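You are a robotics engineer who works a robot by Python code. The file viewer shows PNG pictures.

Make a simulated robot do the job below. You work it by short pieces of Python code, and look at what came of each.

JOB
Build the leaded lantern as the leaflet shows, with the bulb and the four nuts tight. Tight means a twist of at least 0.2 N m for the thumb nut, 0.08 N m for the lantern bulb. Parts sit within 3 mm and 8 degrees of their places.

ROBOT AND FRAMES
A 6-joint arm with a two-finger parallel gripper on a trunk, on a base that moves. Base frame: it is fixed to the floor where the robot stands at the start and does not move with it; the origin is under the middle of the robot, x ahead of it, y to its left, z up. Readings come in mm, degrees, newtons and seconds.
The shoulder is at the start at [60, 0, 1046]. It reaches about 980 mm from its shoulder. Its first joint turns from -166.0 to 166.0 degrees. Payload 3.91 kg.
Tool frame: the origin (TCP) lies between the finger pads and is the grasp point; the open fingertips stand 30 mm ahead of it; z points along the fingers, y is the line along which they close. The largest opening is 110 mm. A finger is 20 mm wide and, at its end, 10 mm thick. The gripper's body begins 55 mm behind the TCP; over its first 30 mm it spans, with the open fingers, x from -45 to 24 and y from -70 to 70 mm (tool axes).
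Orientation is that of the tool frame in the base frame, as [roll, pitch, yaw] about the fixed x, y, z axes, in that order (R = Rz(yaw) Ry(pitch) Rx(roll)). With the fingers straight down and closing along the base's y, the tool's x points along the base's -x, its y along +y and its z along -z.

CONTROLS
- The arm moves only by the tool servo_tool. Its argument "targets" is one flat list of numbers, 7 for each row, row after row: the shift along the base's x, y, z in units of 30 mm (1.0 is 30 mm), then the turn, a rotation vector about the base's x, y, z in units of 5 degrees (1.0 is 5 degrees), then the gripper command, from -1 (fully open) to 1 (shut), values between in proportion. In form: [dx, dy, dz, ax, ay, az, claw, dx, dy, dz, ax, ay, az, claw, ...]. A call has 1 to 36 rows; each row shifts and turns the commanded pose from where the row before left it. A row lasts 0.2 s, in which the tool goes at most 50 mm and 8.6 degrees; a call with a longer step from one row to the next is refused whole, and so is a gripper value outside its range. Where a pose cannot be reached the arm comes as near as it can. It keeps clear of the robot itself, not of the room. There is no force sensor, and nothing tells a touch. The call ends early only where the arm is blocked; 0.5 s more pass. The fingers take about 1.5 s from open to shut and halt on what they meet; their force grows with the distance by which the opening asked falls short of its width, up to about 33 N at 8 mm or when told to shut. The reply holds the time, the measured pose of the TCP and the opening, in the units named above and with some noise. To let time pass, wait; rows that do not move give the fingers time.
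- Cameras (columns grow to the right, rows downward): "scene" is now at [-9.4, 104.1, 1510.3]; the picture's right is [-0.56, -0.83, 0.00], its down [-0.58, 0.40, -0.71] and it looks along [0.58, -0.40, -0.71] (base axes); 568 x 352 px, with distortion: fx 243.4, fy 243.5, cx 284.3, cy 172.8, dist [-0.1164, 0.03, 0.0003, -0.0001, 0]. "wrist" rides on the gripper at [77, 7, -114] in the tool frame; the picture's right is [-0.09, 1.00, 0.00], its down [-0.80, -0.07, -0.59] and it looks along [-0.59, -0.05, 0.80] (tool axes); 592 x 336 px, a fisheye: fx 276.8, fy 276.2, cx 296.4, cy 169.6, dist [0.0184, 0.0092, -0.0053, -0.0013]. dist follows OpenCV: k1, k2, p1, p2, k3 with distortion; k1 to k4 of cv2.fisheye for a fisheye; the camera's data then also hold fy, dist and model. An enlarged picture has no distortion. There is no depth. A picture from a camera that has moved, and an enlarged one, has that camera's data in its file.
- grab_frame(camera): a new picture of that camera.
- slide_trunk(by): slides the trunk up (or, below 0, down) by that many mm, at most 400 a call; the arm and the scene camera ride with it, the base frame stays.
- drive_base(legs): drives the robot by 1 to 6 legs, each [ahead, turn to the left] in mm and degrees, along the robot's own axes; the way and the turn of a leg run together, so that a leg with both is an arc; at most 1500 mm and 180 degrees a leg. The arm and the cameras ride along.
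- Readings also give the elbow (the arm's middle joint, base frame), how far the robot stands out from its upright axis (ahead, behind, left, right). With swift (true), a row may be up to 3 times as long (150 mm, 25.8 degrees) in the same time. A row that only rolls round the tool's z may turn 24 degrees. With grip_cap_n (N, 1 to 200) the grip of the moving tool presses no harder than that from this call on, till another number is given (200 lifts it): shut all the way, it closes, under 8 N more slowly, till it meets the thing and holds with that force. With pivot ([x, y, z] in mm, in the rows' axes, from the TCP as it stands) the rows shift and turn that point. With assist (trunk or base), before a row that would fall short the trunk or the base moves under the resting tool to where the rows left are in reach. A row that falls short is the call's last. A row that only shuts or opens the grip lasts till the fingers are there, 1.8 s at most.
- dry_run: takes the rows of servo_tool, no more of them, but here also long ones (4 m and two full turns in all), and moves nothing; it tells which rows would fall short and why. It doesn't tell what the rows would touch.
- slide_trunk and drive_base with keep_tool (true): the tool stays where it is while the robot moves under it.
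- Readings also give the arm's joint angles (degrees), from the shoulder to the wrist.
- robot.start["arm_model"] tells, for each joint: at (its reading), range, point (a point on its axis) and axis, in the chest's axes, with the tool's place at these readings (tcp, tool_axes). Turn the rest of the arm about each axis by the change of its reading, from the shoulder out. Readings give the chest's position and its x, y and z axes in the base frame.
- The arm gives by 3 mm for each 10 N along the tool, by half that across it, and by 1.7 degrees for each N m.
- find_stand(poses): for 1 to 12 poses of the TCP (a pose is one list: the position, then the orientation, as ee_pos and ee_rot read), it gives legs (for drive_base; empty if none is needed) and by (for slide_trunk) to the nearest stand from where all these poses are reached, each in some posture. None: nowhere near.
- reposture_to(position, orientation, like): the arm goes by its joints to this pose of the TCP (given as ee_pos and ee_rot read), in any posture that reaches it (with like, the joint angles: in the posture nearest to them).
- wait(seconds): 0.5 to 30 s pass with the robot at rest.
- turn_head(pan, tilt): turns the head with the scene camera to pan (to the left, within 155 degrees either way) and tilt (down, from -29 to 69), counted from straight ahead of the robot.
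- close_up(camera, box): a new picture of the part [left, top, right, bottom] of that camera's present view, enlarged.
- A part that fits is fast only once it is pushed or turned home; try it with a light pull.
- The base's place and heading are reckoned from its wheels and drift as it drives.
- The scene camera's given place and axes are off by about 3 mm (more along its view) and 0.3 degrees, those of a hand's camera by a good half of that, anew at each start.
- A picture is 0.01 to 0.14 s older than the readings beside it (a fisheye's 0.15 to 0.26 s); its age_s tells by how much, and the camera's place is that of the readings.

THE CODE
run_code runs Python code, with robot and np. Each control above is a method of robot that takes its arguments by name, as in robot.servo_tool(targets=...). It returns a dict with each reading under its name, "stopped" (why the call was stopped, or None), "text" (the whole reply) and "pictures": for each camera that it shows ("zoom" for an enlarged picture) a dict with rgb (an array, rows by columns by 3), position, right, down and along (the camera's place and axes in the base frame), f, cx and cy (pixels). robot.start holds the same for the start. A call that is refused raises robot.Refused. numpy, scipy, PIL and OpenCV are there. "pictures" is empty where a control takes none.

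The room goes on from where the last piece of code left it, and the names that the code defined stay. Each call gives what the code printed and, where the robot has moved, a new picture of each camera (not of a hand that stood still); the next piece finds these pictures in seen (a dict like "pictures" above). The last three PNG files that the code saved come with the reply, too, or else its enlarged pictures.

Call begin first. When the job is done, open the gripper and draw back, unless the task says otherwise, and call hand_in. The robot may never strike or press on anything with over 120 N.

Request:
begin()

```text
The code runs in /workdir/runs/start0.
time: 0.0
ee_pos: [168.0, 303.5, 1255.0]
ee_rot: [-180.0, 0.1, -180.0]
gripper_width: 109.7
joint angles: [-70.4, -12.5, 0.0, 106.0, 0.0, 86.5, 70.4]
elbow: [42.0, -47.6, 1447.0]
trunk travel left (down, up): [-471.0, 139.0]
robot x, y, heading: [-0.6, -3.6, -0.1]
stands out: [260.0, 260.0, 373.0, 263.0]
chest position: [-0.0, -0.4, 1046.7]
chest axes: [[1.0, 0.0001, 0.0], [-0.0001, 1.0, 0.0], [0.0, 0.0, 1.0]]
head pan, tilt: [-34.4, 44.9]
at 0 s; pictures: scene, wrist
```

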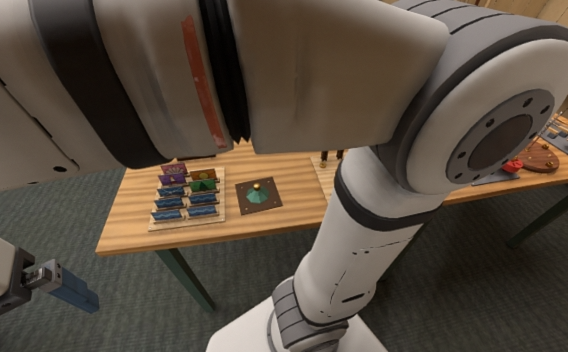

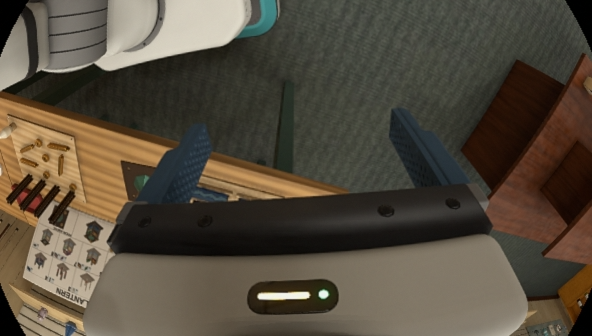

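```python
import json
for k,v in robot.start.items():
    if k!='pictures': print(k, v)
for c,p in robot.start['pictures'].items():
    print(c,{k:(v if k!='rgb' else v.shape) for k,v in p.items()})
print([m for m in dir(robot) if not m.startswith('_')])
```

```text
stopped None
text time: 0.0
ee_pos: [168.0, 303.5, 1255.0]
ee_rot: [-180.0, 0.1, -180.0]
gripper_width: 109.7
joint angles: [-70.4, -12.5, 0.0, 106.0, 0.0, 86.5, 70.4]
elbow: [42.0, -47.6, 1447.0]
trunk travel left (down, up): [-471.0, 139.0]
robot x, y, heading: [-0.6, -3.6, -0.1]
stands out: [260.0, 260.0, 373.0, 263.0]
chest position: [-0.0, -0.4, 1046.7]
chest axes: [[1.0, 0.0001, 0.0], [-0.0001, 1.0, 0.0], [0.0, 0.0, 1.0]]
head pan, tilt: [-34.4, 44.9]
time 0.0
ee_pos [168.0, 303.5, 1255.0]
ee_rot [-180.0, 0.1, -180.0]
gripper_width 109.7
joint angles [-70.4, -12.5, 0.0, 106.0, 0.0, 86.5, 70.4]
elbow [42.0, -47.6, 1447.0]
trunk travel left (down, up) [-471.0, 139.0]
robot x, y, heading [-0.6, -3.6, -0.1]
stands out [260.0, 260.0, 373.0, 263.0]
chest position [-0.0, -0.4, 1046.7]
chest axes [[1.0, 0.0001, 0.0], [-0.0001, 1.0, 0.0], [0.0, 0.0, 1.0]]
head pan, tilt [-34.4, 44.9]
arm_model {'at': [-70.37, -12.49, 0.0, 106.03, 0.0, 86.46, 70.37], 'range': [[-164.0, 164.0], [-84.0, 118.0], [0.0, 0.0], [2.0, 147.0], [-164.0, 164.0], [-115.0, 115.0], [-172.0, 172.0]], 'point': [[60.0, 0.0, -159.8], [60.0, 0.0, 0.2], [51.3, -24.5, 117.3], [43.4, -46.8, 398.9], [83.8, 66.7, 429.3], [168.2, 303.2, 413.8], [168.2, 303.2, 343.8]], 'axis': [[0.0, 0.0, -1.0], [-0.9419, 0.3359, 0.0], [0.0, 0.0, 0.0], [-0.9419, 0.3359, 0.0], [0.3353, 0.9401, -0.0616], [-0.9419, 0.3359, 0.0], [0.0, 0.0001, -1.0]], 'slides': [False, False, False, False, False, False, False], 'tcp': [168.2, 303.2, 208.8], 'tool_axes': [[-1.0, 0.0, 0.0], [0.0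, 1.0, 0.0001], [0.0, 0.0001, -1.0]]}
scene {'position': array([  -9.4,  104.1, 1510.3]), 'right': array([-0.5647, -0.8253,  0.    ]), 'down': array([-0.583 ,  0.3989, -0.7078]), 'along': array([ 0.5841, -0.3997, -0.7064]), 'f': 243.4, 'cx': 284.3, 'cy': 172.8, 'fy': 243.5, 'dist': array([-1.164e-01,  3.000e-02,  3.000e-04, -1.000e-04,  0.000e+00]), 'model': 'radial', 'age_s': 0.095, 'rgb': (352, 568, 3)}
wrist {'position': array([  90. ,  309.8, 1369.9]), 'right': array([0.0861, 0.9962, 0.001 ]), 'down': array([ 0.8   , -0.0697,  0.5959]), 'along': array([ 0.5939, -0.0505, -0.803 ]), 'f': 276.8, 'cx': 296.4, 'cy': 169.6, 'fy': 276.2, 'dist': array([ 0.0184,  0.0092, -0.0053, -0.0013]), 'model': 'fisheye', 'age_s': 0.17, 'rgb': (336, 592, 3)}
['Refused', 'start']
at 0 s; pictures: none, as the robot has not moved
```

```python
from PIL import Image
import cv2
def save(p,name,s=2):
    im=Image.fromarray(np.asarray(p['rgb']).astype(np.uint8))
    if s!=1: im=im.resize((int(im.width*s),int(im.height*s)),Image.LANCZOS)
    im.save(name)
for i,(pan,tilt) in enumerate([(10,45),(-70,40),(-35,55)]):
    r=robot.turn_head(pan=pan,tilt=tilt)
    p=r['pictures'].get('scene') or robot.grab_frame(camera='scene')['pictures']['scene']
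    save(p,f's{i}.png')
print(r['text'])
```

```text
time: 4.9
ee_pos: [168.0, 303.5, 1255.0]
ee_rot: [-180.0, 0.1, -180.0]
gripper_width: 109.7
joint angles: [-70.4, -12.5, 0.0, 106.0, 0.0, 86.5, 70.4]
elbow: [42.0, -47.6, 1447.0]
trunk travel left (down, up): [-471.0, 139.0]
robot x, y, heading: [-0.6, -3.6, -0.1]
stands out: [260.0, 260.0, 373.0, 263.0]
chest position: [-0.0, -0.4, 1046.7]
chest axes: [[1.0, 0.0001, 0.0], [-0.0001, 1.0, 0.0], [0.0, 0.0, 1.0]]
head pan, tilt: [-35.0, 54.9]
at 5 s; pictures: scene, wrist, s0.png, s1.png, s2.png
```

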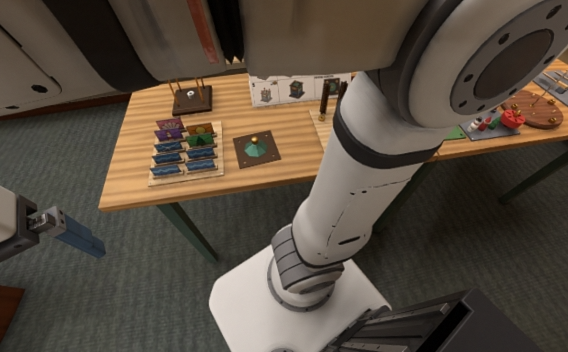

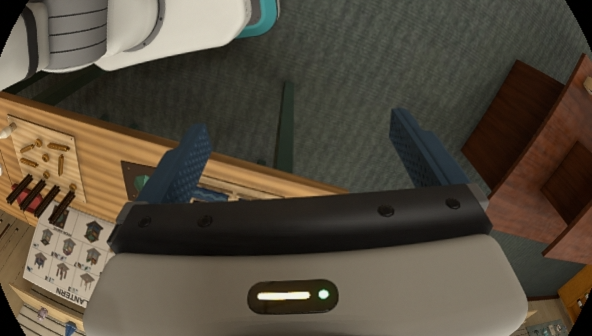

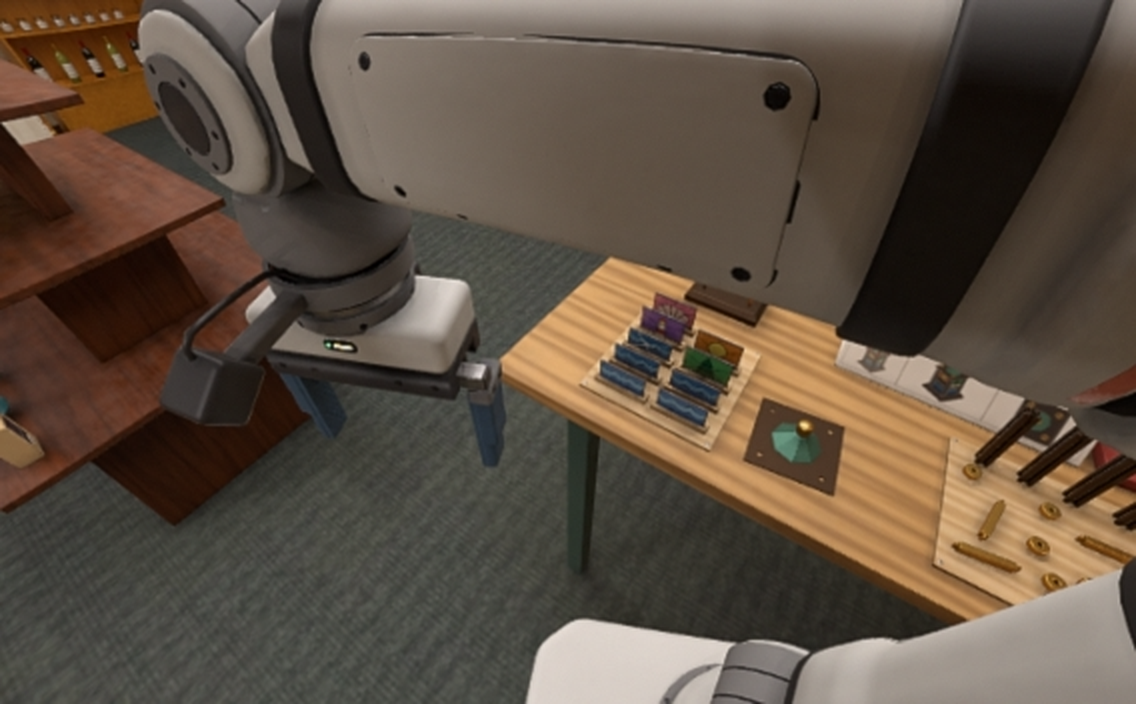

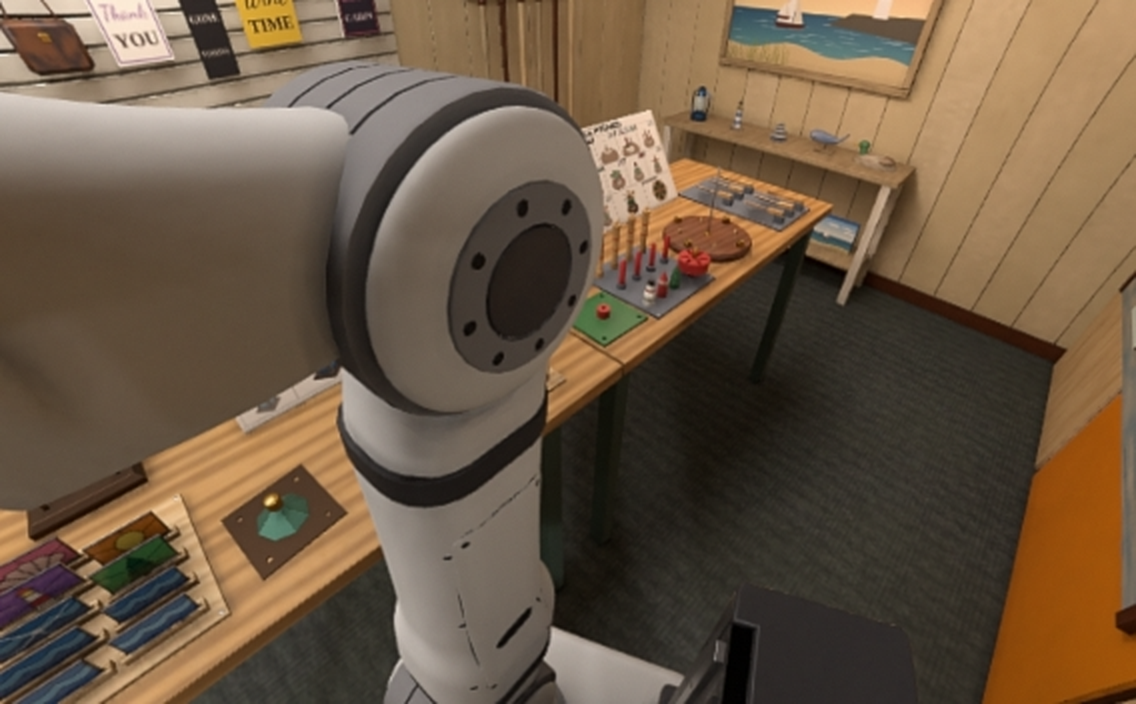

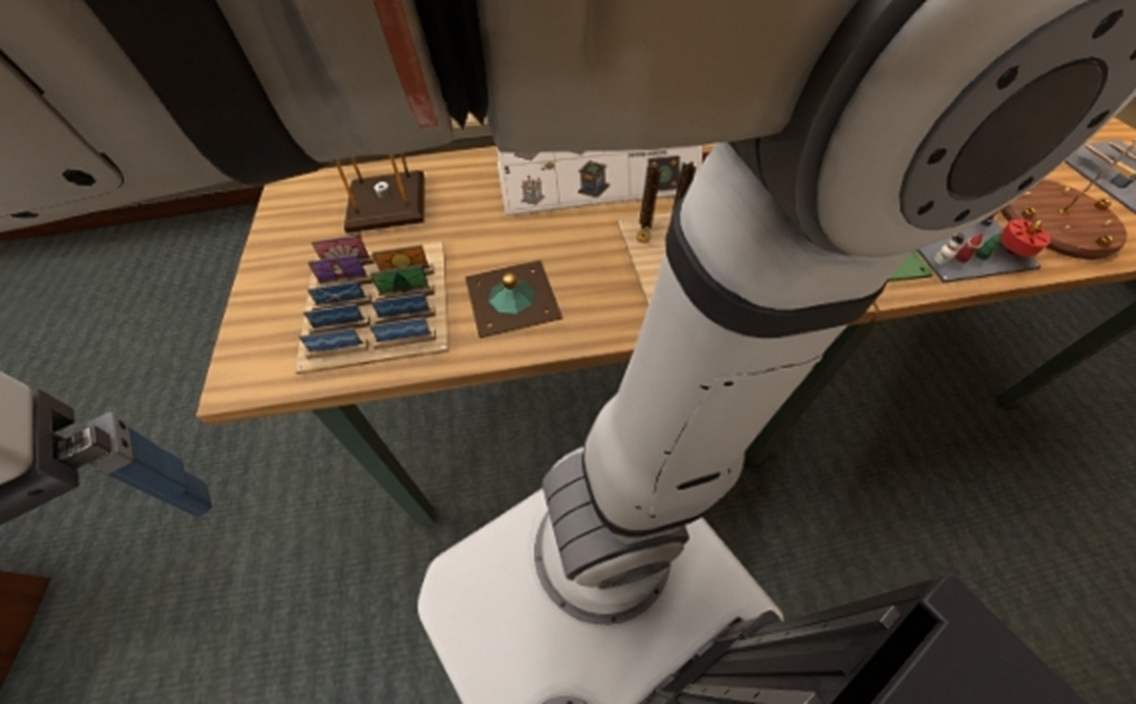

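```python
lib = r'''
import numpy as np, cv2, time
from PIL import Image, ImageDraw
from scipy.spatial.transform import Rotation as Rot
from scipy.optimize import least_squares
np.set_printoptions(precision=2,suppress=True,linewidth=160)
def A(*a): return np.array(a,float)
def unit(v): v=np.asarray(v,float); return v/np.linalg.norm(v)
def camR(p): return np.stack([p['right'],p['down'],p['along']],1)
def Kof(p): return np.array([[p['f'],0,p['cx']],[0,p.get('fy',p['f']),p['cy']],[0,0,1.]])
def ray(p,u,v):
    pt=np.array([[[u,v]]],float); K=Kof(p); m=p.get('model')
    if m=='fisheye':
        x=(u-K[0,2])/K[0,0]; y=(v-K[1,2])/K[1,1]; td=np.hypot(x,y); t=td; k=p['dist']
        for _ in range(20): t=td/(1+k[0]*t**2+k[1]*t**4+k[2]*t**6+k[3]*t**8)
        d=A(np.sin(t)*x/max(td,1e-9),np.sin(t)*y/max(td,1e-9),np.cos(t))
    elif m=='radial':
        n=cv2.undistortPointsIter(pt,K,np.asarray(p['dist'],float),None,None,(3,100,1e-9))[0,0]; d=A(n[0],n[1],1)
    else: d=A((u-K[0,2])/K[0,0],(v-K[1,2])/K[1,1],1)
    return unit(camR(p)@d)
def proj(p,X):
    X=np.atleast_2d(np.asarray(X,float)); c=(X-p['position'])@np.linalg.inv(camR(p)).T; K=Kof(p); m=p.get('model')
    if m=='fisheye':
        r=np.hypot(c[:,0],c[:,1]); t=np.arctan2(r,c[:,2]); k=p['dist']; td=t*(1+k[0]*t**2+k[1]*t**4+k[2]*t**6+k[3]*t**8)
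        x=td*c[:,0]/np.maximum(r,1e-9); y=td*c[:,1]/np.maximum(r,1e-9)
    else:
        x=c[:,0]/c[:,2]; y=c[:,1]/c[:,2]
        if m=='radial':
            k1,k2,p1,p2,k3=p['dist']; r2=x*x+y*y; s=1+k1*r2+k2*r2**2+k3*r2**3
            x,y=x*s+2*p1*x*y+p2*(r2+2*x*x), y*s+p1*(r2+2*y*y)+2*p2*x*y
    o=np.stack([K[0,0]*x+K[0,2],K[1,1]*y+K[1,2]],1)
    return o[0] if len(o)==1 else o
def onz(p,u,v,z):
    d=ray(p,u,v); return p['position']+d*(z-p['position'][2])/d[2]
def onplane(p,u,v,P,n):
    d=ray(p,u,v); return p['position']+d*np.dot(np.asarray(P)-p['position'],n)/np.dot(d,n)
def tri(obs):
    M=np.zeros((3,3)); b=np.zeros(3)
    for p,u,v in obs:
        d=ray(p,u,v); Q=np.eye(3)-np.outer(d,d); M+=Q; b+=Q@p['position']
    X=np.linalg.solve(M,b)
    res=[float(np.linalg.norm(np.cross(X-p['position'],ray(p,u,v)))) for p,u,v in obs]
    return X,np.round(res,2)
def save(p,name,s=2):
    a=p['rgb'] if isinstance(p,dict) else p
    im=Image.fromarray(np.asarray(a).astype(np.uint8))
    if s!=1: im=im.resize((int(im.width*s),int(im.height*s)),Image.LANCZOS)
    im.save(name)
def Rrpy(r): return Rot.from_euler('xyz',r,degrees=True).as_matrix()
def rpyR(R): return Rot.from_matrix(R).as_euler('xyz',degrees=True)
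def Rz(a): return Rot.from_euler('z',a,degrees=True).as_matrix()
def Ry(a): return Rot.from_euler('y',a,degrees=True).as_matrix()
def Rx(a): return Rot.from_euler('x',a,degrees=True).as_matrix()
RD=np.diag([-1.,1,-1])
'''
open('/workdir/lib0.py','w').write(lib)
exec(lib)
S0=robot.start['pictures']['scene']; W0=robot.start['pictures']['wrist']
S2=seen['scene']
# lid's knob / corner
print(tri([(S0,235,183),(W0,121,160)]))
print(tri([(S0,241,214),(W0,121,160)]))
print(tri([(S0,282,205),(W0,121,160)]))
for z in (700,750,800):
    print(z,[onz(S2,u,v,z) for u,v in [(99,208),(313,175),(132,94),(256,148),(192,100)]])
```

```text
(array([ 306.39,    8.84, 1097.45]), array([48.7, 48.7]))
(array([ 296.47,    6.23, 1054.56]), array([14., 14.]))
(array([ 404.8 , -172.  ,  855.92]), array([3.95, 3.95]))
700 [array([715.78, 469.41, 700.  ]), array([ 367.26, -299.76,  700.  ]), array([1369.27,  176.24,  700.  ]), array([ 619.  , -187.04,  700.  ]), array([1101.39,  -82.93,  700.  ])]
750 [array([669.78, 446.78, 750.  ]), array([ 343.12, -274.14,  750.  ]), array([1282.27,  172.  ,  750.  ]), array([ 579.07, -168.48,  750.  ]), array([1031.19,  -70.9 ,  750.  ])]
800 [array([623.78, 424.14, 800.  ]), array([ 318.99, -248.51,  800.  ]), array([1195.26,  167.76,  800.  ]), array([ 539.14, -149.93,  800.  ]), array([961.  , -58.88, 800.  ])]
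at 5 s; pictures: none, as the robot has not moved
```

```python
lib1 = r'''
class St: pass
try: st
except NameError:
    st=St(); st.r=robot.start; st.g=-1.0; st.P=np.array(robot.start['ee_pos'],float); st.R=Rrpy(robot.start['ee_rot']); st.pics={}
def upd(r):
    st.r=r
    for k,v in (r.get('pictures') or {}).items():
        v['ee_pos']=np.array(r['ee_pos'],float); v['ee_R']=Rrpy(r['ee_rot']); st.pics[k]=v
    return r
def mp(): return np.array(st.r['ee_pos'],float)
def mR(): return Rrpy(st.r['ee_rot'])
def sync(): st.P=mp(); st.R=mR()
def gw(w): return float(np.clip(1-2*w/110.,-1,1))
def rows_to(P0,R0,P1,R1,g,step=40.,astep=7.):
    d=P1-P0; rv=Rot.from_matrix(R1@R0.T).as_rotvec(degrees=True)
    n=int(max(1,np.ceil(np.linalg.norm(d)/step-1e-6),np.ceil(np.linalg.norm(rv)/astep-1e-6)))
    return [list(d/n/30)+list(rv/n/5)+[g] for _ in range(n)]
def stat(tag=''):
    r=st.r; e=Rot.from_matrix(mR()@st.R.T).as_rotvec(degrees=True)
    print(tag,'t',r['time'],'pos',mp(),'err',mp()-st.P,'rerr',e,'w',r['gripper_width'],'J',r['joint angles'],'STOP:' if r['stopped'] else '',r['stopped'] or '')
def send(rows,**kw):
    for i in range(0,len(rows),36):
        r=upd(robot.servo_tool(targets=[float(x) for row in rows[i:i+36] for x in row],**kw))
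        if r['stopped']: print('STOPPED',r['stopped']); sync(); return False
    return True
def path(wps,step=40.,astep=7.,quiet=False,**kw):
    rows=[]; P,R=st.P,st.R
    for w in wps:
        P1=P if w[0] is None else np.asarray(w[0],float); R1=R if len(w)<2 or w[1] is None else w[1]
        rows+=rows_to(P,R,P1,R1,st.g,w[2] if len(w)>2 else step,astep); P,R=P1,R1
    st.P,st.R=P,R
    ok=send(rows,**kw)
    if not quiet: stat()
    return ok
def go(P=None,R=None,step=40.,astep=7.,**kw): return path([(P,R)],step,astep,**kw)
def rel(d,step=40.,**kw): return go(st.P+np.asarray(d,float),None,step,**kw)
def grip(w=None,cap=None,n=1,quiet=False):
    st.g=1.0 if w is None else gw(w)
    kw={} if cap is None else {'grip_cap_n':cap}
    ok=send([[0,0,0,0,0,0,st.g]]*n,**kw)
    if not quiet: stat('grip')
    return ok
def dry(wps):
    rows=[]; P,R=st.P,st.R
    for w in wps:
        P1=P if w[0] is None else np.asarray(w[0],float); R1=R if len(w)<2 or w[1] is None else w[1]
        rows+=rows_to(P,R,P1,R1,st.g,300,60); P,R=P1,R1
    r=robot.dry_run(targets=[float(x) for row in rows for x in row]); print(r['text'])
def grab(c='wrist'):
    r=upd(robot.grab_frame(camera=c)); return r['pictures'][c]
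def zoom(c,box,name=None):
    r=robot.close_up(camera=c,box=[int(round(b)) for b in box]); p=r['pictures']['zoom']
    p['ee_pos']=np.array(r['ee_pos'],float) if 'ee_pos' in r else mp(); p['ee_R']=Rrpy(r['ee_rot']) if 'ee_rot' in r else mR()
    if name: save(p,name,1)
    return p
'''
open('/workdir/lib1.py','w').write(lib1)
exec(lib1)
dry([(A(420,0,1255),Rz(-24)@RD)])
go(A(420,0,1255),Rz(-24)@RD)
```

```text
every row is in reach
 t 7.3 pos [ 418.8   -0.3 1256.5] err [-1.2 -0.3  1.5] rerr [0.03 0.31 0.2 ] w 109.7 J [0.2, -7.1, 0.0, 100.6, 0.0, 86.8, 23.6]
at 7 s; pictures: scene, wrist
```

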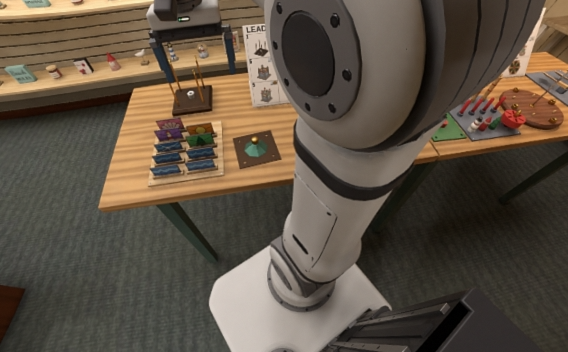

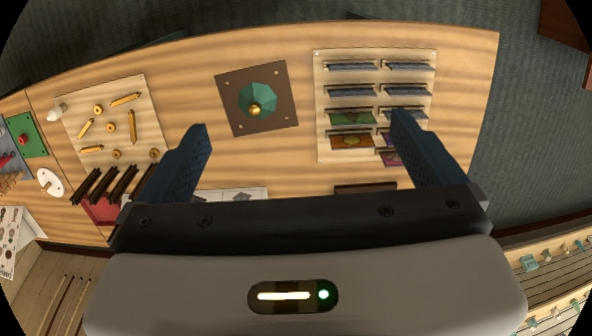

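```python
W1=seen['wrist']; S3=seen['scene']
print(tri([(S3,99,208),(W1,499,33)]))
print(tri([(S3,148,187),(W1,436,50)]))
print(tri([(S3,224,175),(W1,314,49)]))
print(tri([(S3,239,167),(W1,285,60)]))
print(tri([(S3,280,159),(W1,215,75)]))
go(A(480,-150,1255),Rz(-24)@Ry(-25)@RD)
```

```text
(array([580.55, 402.  , 844.71]), array([2.05, 2.05]))
(array([562.34, 239.46, 847.01]), array([2.8, 2.8]))
(array([456.05,  14.1 , 855.57]), array([0.69, 0.69]))
(array([446.78, -39.83, 868.46]), array([2.11, 2.11]))
(array([ 403.96, -171.2 ,  860.52]), array([3.04, 3.04]))
 t 8.8 pos [ 478.8 -151.  1255.7] err [-1.2 -1.   0.7] rerr [0.08 0.18 0.2 ] w 109.7 J [18.8, -7.0, 0.0, 103.7, -2.4, 58.6, 5.8]
at 9 s; pictures: scene, wrist
```

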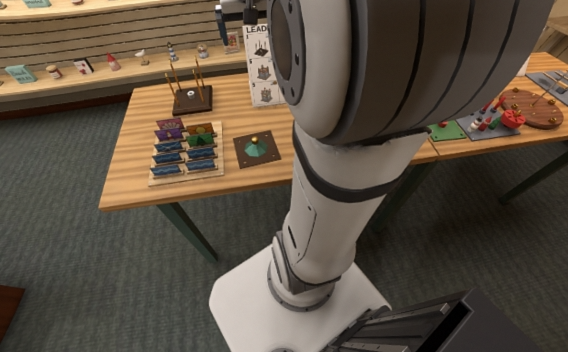

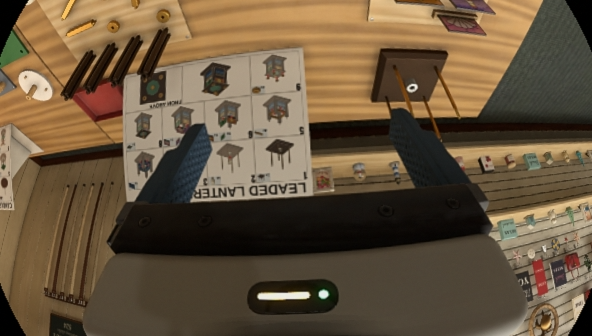

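```python
W2=seen['wrist']
print(onz(W2,303,48,850),onz(W2,123,75,850))
print(tri([(S3,253,106),(W2,303,48)]),tri([(S3,243,27),(W2,311,193)]))
go(A(475,-245,1230),Rz(-24)@Ry(-42)@RD)
W3=grab()
save(np.rot90(W3['rgb'],2),'w.png',2)
```

```text
[ 698.23 -236.49  850.  ] [ 517.6  -625.04  850.  ]
(array([ 694.09, -234.57,  856.25]), array([0.13, 0.13])) (array([ 942.57, -352.38, 1055.13]), array([0.86, 0.86]))
 t 9.8 pos [ 474.8 -245.4 1230.9] err [-0.2 -0.4  0.9] rerr [ 0.07 -0.03  0.37] w 109.7 J [33.5, -8.2, 0.0, 114.1, 12.1, 33.1, -17.5]  
Traceback (most recent call last):
  File "code6", line 5, in <module>
    W3=grab()
KeyError: 'ee_pos'
at 10 s; pictures: scene, wrist
```

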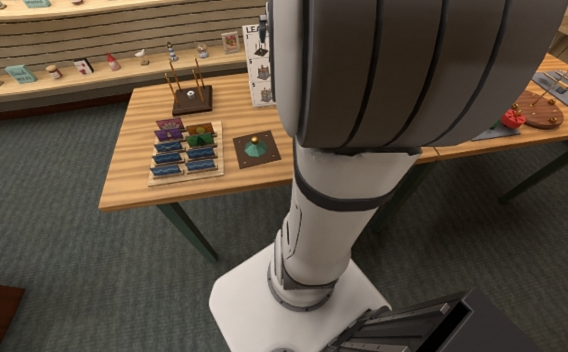

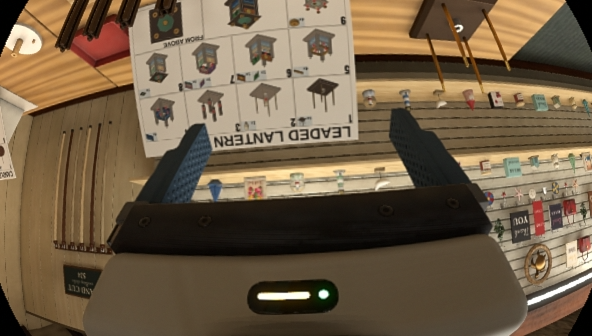

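```python
print(st.r.keys(), st.r['text'])
lib2=r'''
def upd(r):
    if 'ee_pos' in r: st.r=r
    for k,v in (r.get('pictures') or {}).items():
        v['ee_pos']=mp(); v['ee_R']=mR(); st.pics[k]=v
    return r
'''
exec(lib2); open('/workdir/lib2.py','w').write(lib2)
upd(robot.wait(seconds=0.5))
go(A(500,-330,1220),Rz(-24)@Ry(-30)@RD)
W3=grab()
z=zoom('wrist',[170,0,410,190]); print(z['rgb'].shape)
save(np.rot90(z['rgb'],2),'w.png',1.5)
```

```text
dict_keys(['stopped', 'text', 'taken', 'pictures']) taken
 t 11.3 pos [ 498.8 -331.8 1221.4] err [-1.2 -1.8  1.4] rerr [-0.04 -0.09  0.1 ] w 109.7 J [40.1, 6.2, 0.0, 96.0, 10.6, 49.3, -21.2]  
(592, 592, 3)
at 11 s; pictures: scene, wrist, w.png
```

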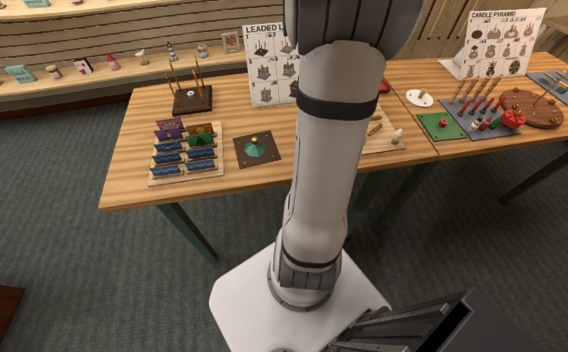

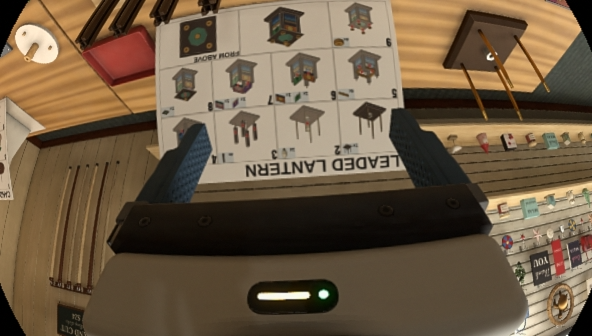

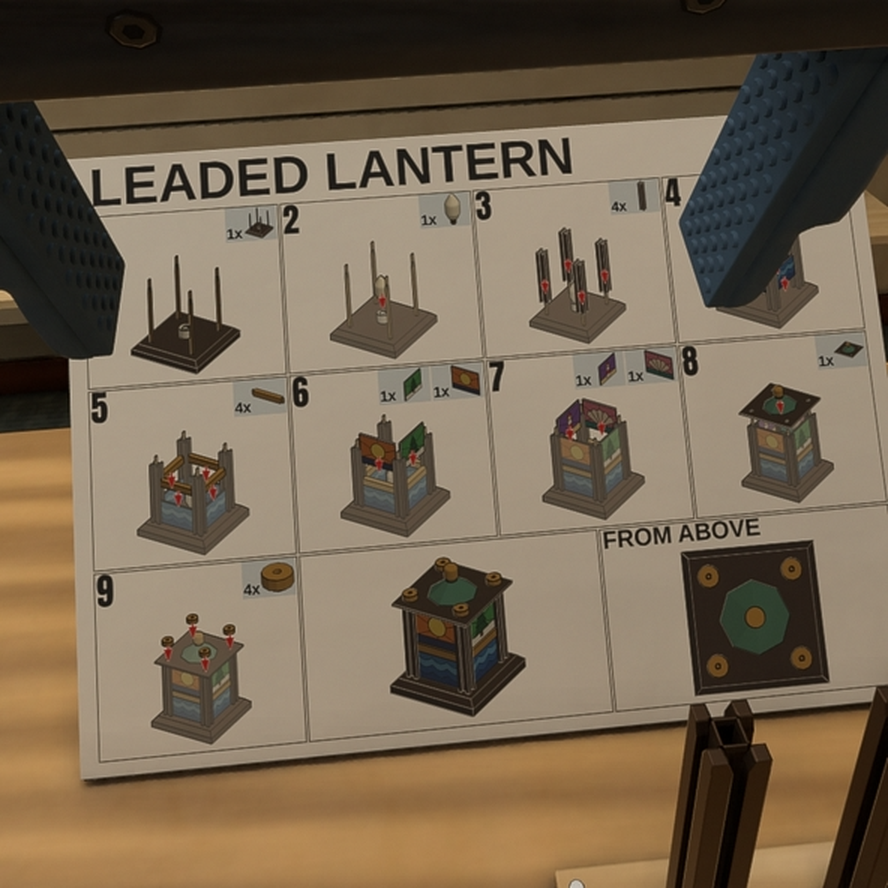

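```python
go(A(520,-370,1200),Rz(-24)@Ry(-38)@RD)
W3=grab()
save(W3,'w.png',2)
```

```text
t 12.2 pos [ 520.2 -369.8 1200.3] err [0.2 0.2 0.3] rerr [ 0.04  0.09 -0.1 ] w 109.7 J [42.8, 9.7, 0.0, 97.3, 18.6, 38.1, -29.7]
at 12 s; pictures: scene, wrist, w.png
```

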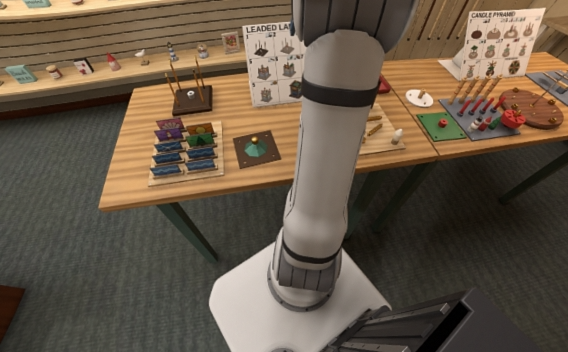

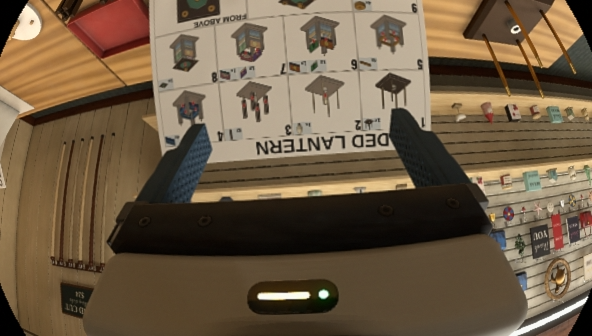

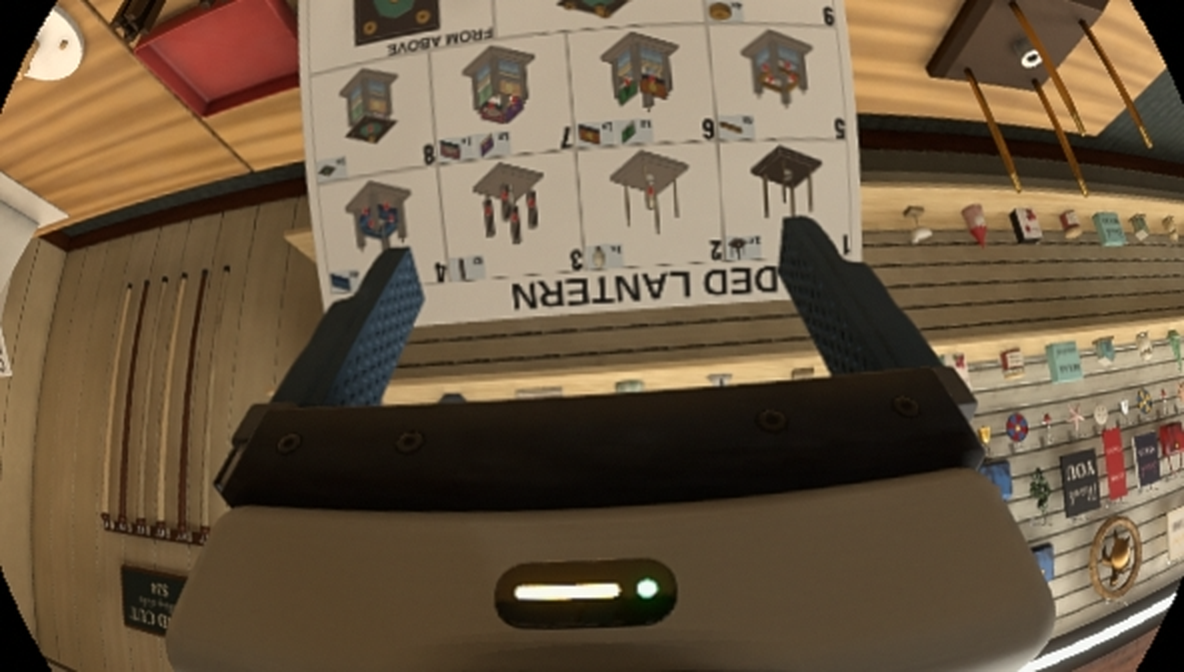

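```python
go(A(520,-430,1190),Rz(-24)@Ry(-36)@RD)
W3=grab()
def zsave(boxes,name,rot=2,s=1,c='wrist'):
    zs=[zoom(c,b) for b in boxes]
    ims=[np.rot90(z['rgb'],rot) for z in zs]
    save(np.hstack(ims),name,s); return zs
zsave([[265,65,345,145],[195,70,275,150]],'a.png')
zsave([[395,0,475,80],[325,5,405,85]],'b.png')
zsave([[255,10,335,90],[185,15,265,95]],'c.png');
```

```text
t 13.1 pos [ 519.9 -429.8 1190.2] err [-0.1  0.2  0.2] rerr [-0.03  0.12 -0.06] w 109.7 J [47.4, 16.6, 0.0, 88.9, 19.9, 42.7, -34.2]
at 13 s; pictures: scene, wrist, a.png, b.png, c.png
```

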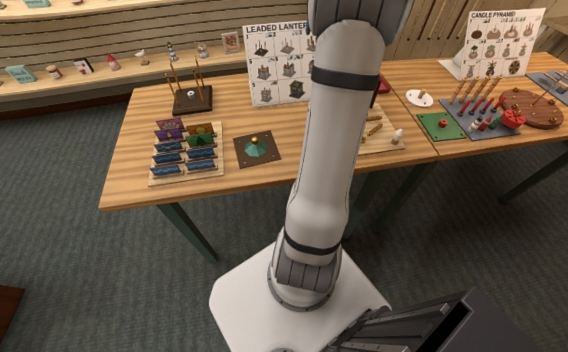

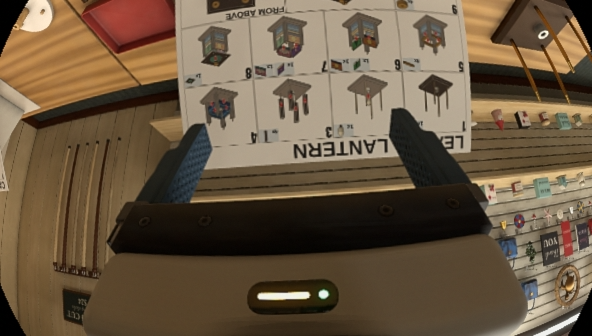

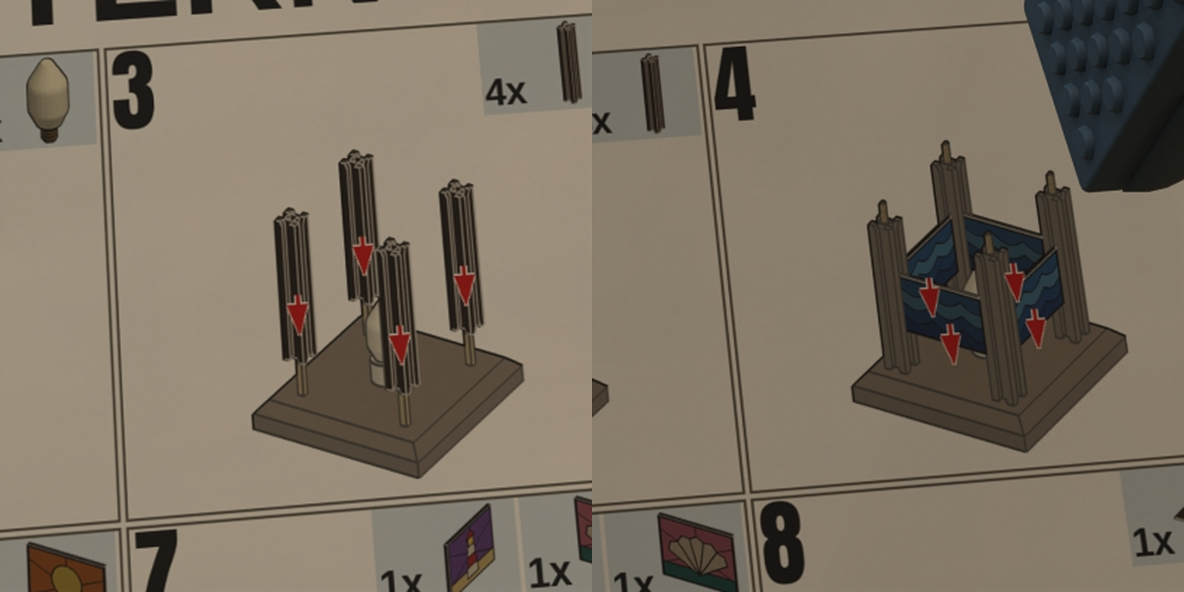

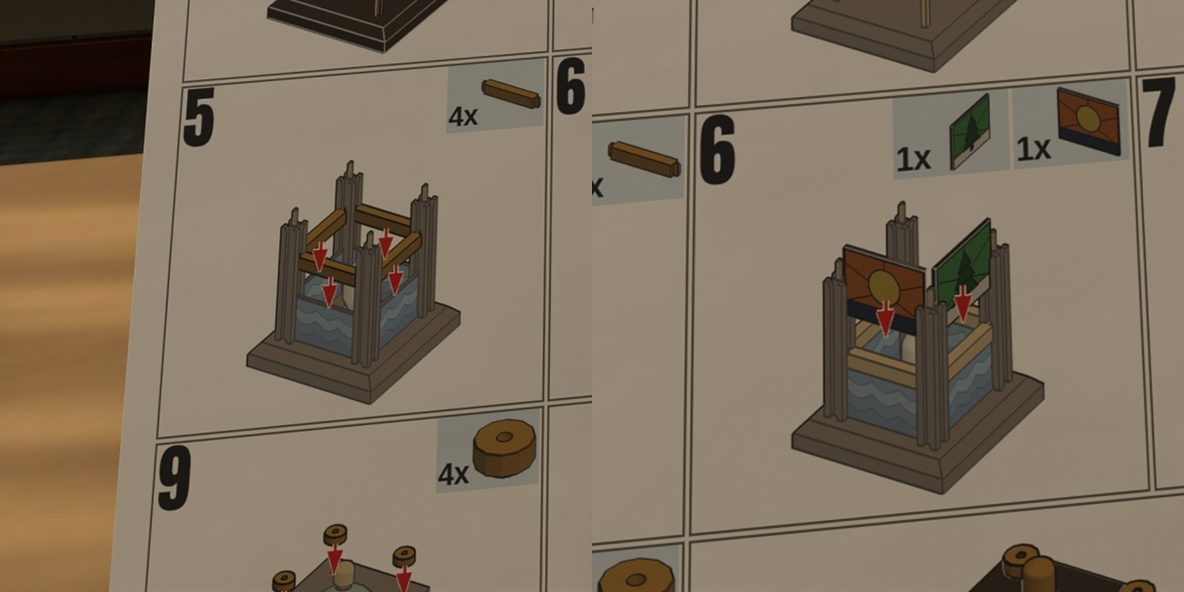

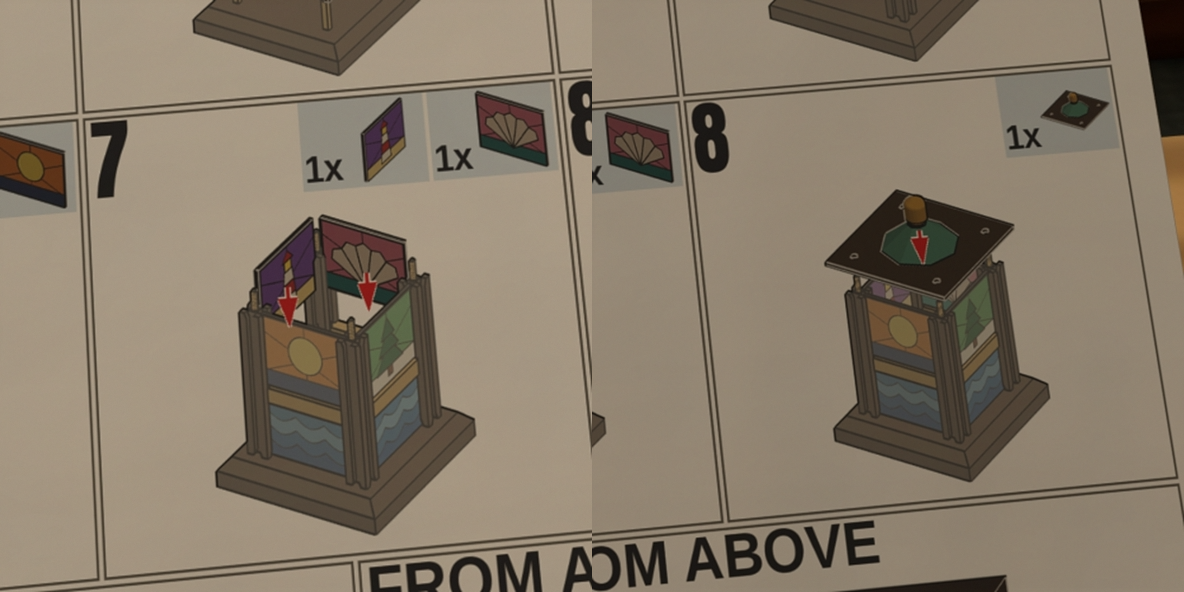

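```python
go(A(500,-470,1190),Rz(-24)@Ry(-33)@RD)
W3=grab()
zsave([[200,95,280,175],[360,60,460,160]],'a.png')
go(A(520,-390,1180),Rz(-24)@Ry(-20)@RD)
W3=grab()
zsave([[255,10,345,100],[165,15,255,105]],'b.png');
```

```text
t 13.9 pos [ 501.2 -469.4 1190.4] err [1.2 0.6 0.4] rerr [0.16 0.15 0.05] w 109.7 J [51.5, 20.2, 0.0, 82.6, 19.3, 49.1, -36.5]  
 t 15.0 pos [ 519.7 -390.3 1180. ] err [-0.3 -0.3  0. ] rerr [-0.21 -0.01 -0.17] w 109.7 J [42.4, 18.9, 0.0, 83.1, 7.0, 58.9, -20.8]
at 15 s; pictures: scene, wrist, a.png, b.png
```

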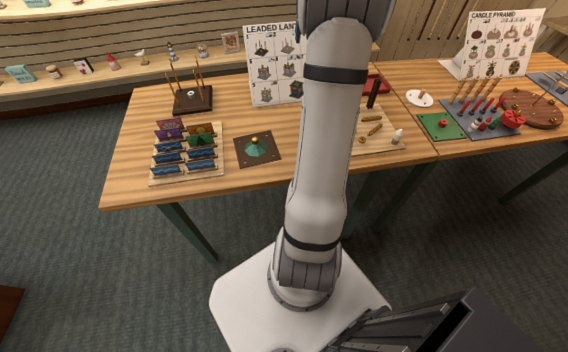

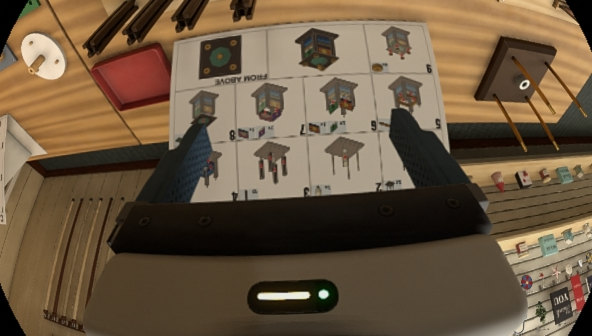

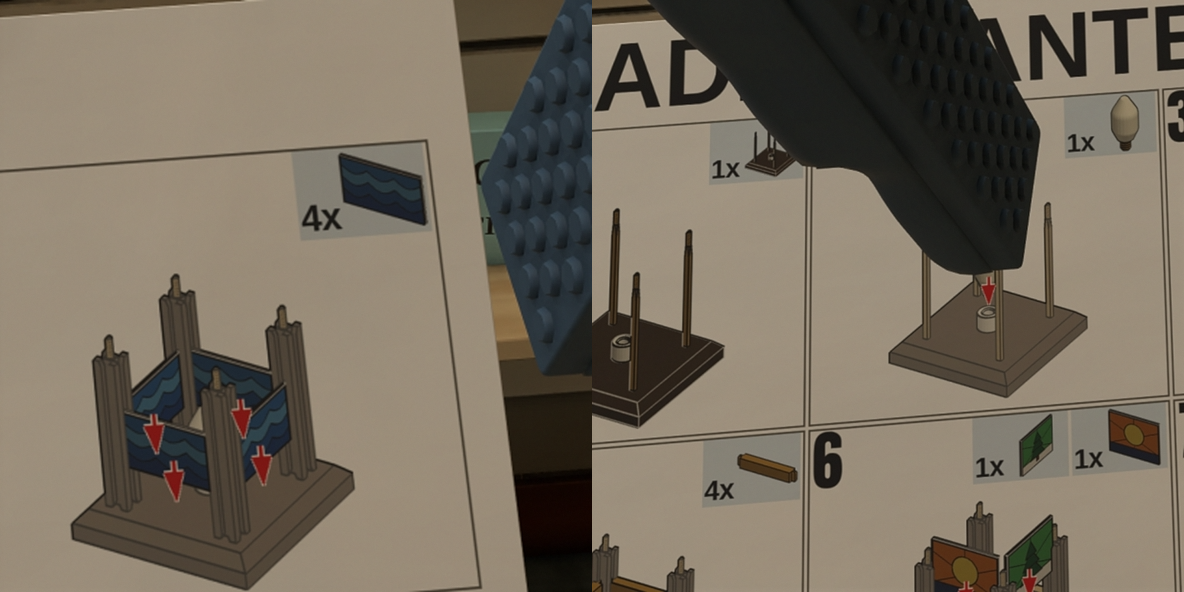

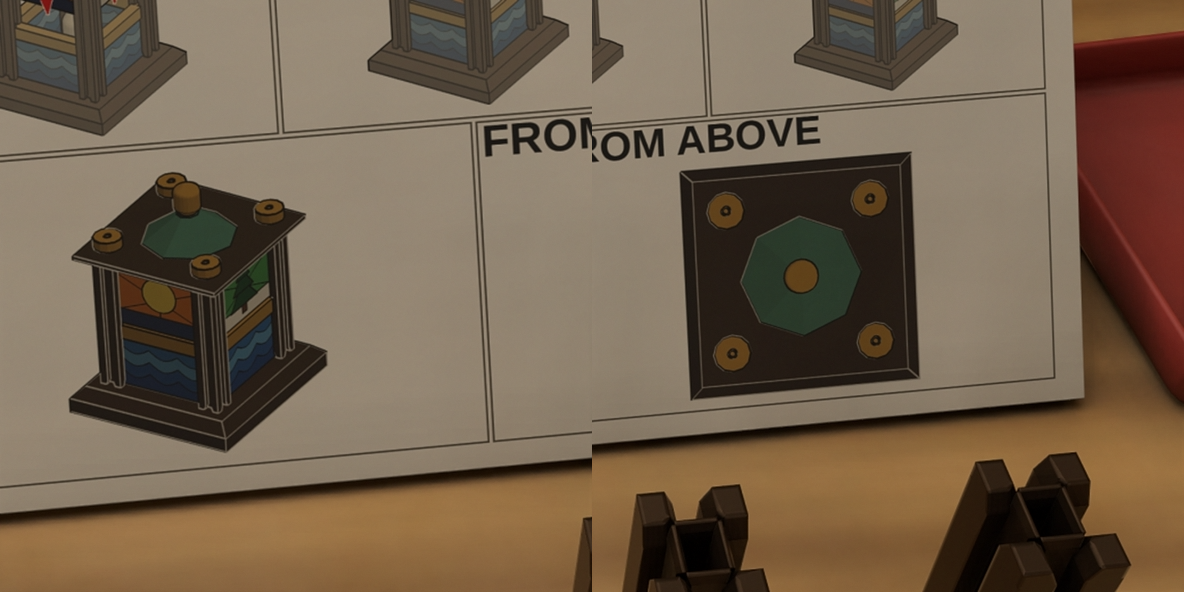

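```python
print(onz(W1,110,130,855),onz(W1,55,114,855),onz(W1,143,74,855))
go(A(400,-500,1150),Rz(-24)@Ry(10)@RD)
W4=grab()
z=zoom('wrist',[190,0,400,200]); save(np.rot90(z['rgb'],2),'a.png',1.7)
```

```text
[ 359.16 -488.4   855.  ] [ 219.76 -615.82  855.  ] [ 313.05 -308.55  855.  ]
 t 16.4 pos [ 401.1 -501.8 1148.7] err [ 1.1 -1.8 -1.3] rerr [ 0.39  0.15 -0.15] w 109.7 J [54.2, 35.9, 0.0, 59.6, -4.8, 93.5, -29.9]
at 16 s; pictures: scene, wrist, a.png
```

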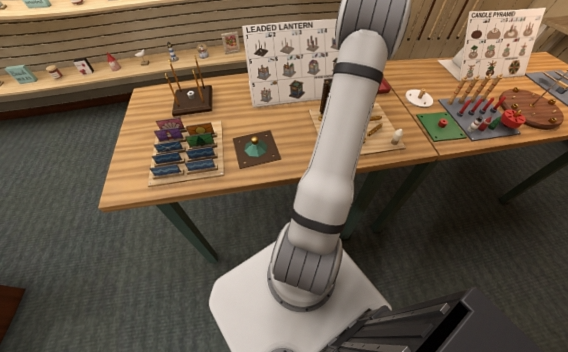

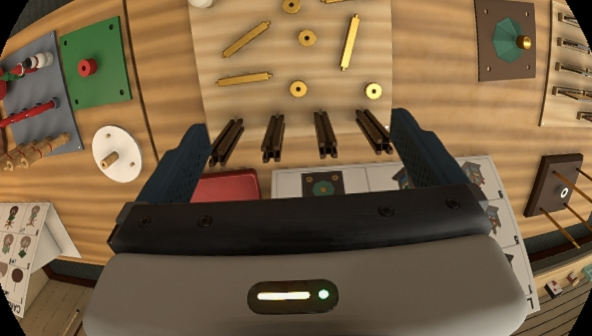

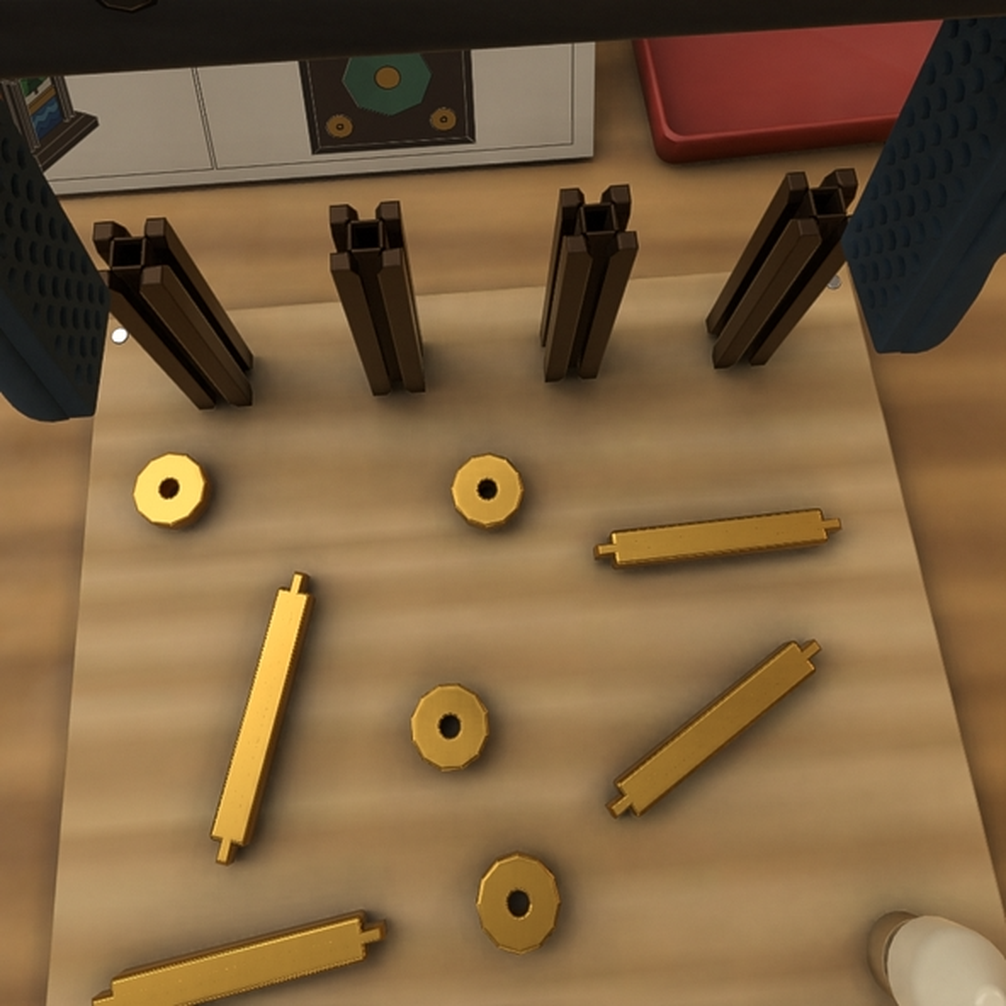

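```python
go(A(300,-540,1100),Rz(-24)@Ry(0)@RD)
W5=grab()
z=zoom('wrist',[200,0,330,130]); save(np.rot90(z['rgb'],2),'a.png',1.5)
go(A(540,90,1120),Rz(-24)@Ry(-8)@RD)
W6=grab()
z=zoom('wrist',[200,0,400,190]); save(np.rot90(z['rgb'],2),'b.png',1.7)
```

```text
t 17.5 pos [ 300.6 -539.1 1098.2] err [ 0.6  0.9 -1.8] rerr [ 0.13  0.05 -0.1 ] w 109.7 J [66.0, 29.1, 0.0, 78.1, 0.0, 73.0, -42.0]  
 t 21.5 pos [ 540.2   92.2 1120.9] err [0.2 2.2 0.9] rerr [-0.32  0.25 -0.06] w 109.7 J [-12.9, 10.7, 0.0, 102.2, -5.7, 61.1, 39.4]
at 22 s; pictures: scene, wrist, a.png, b.png
```

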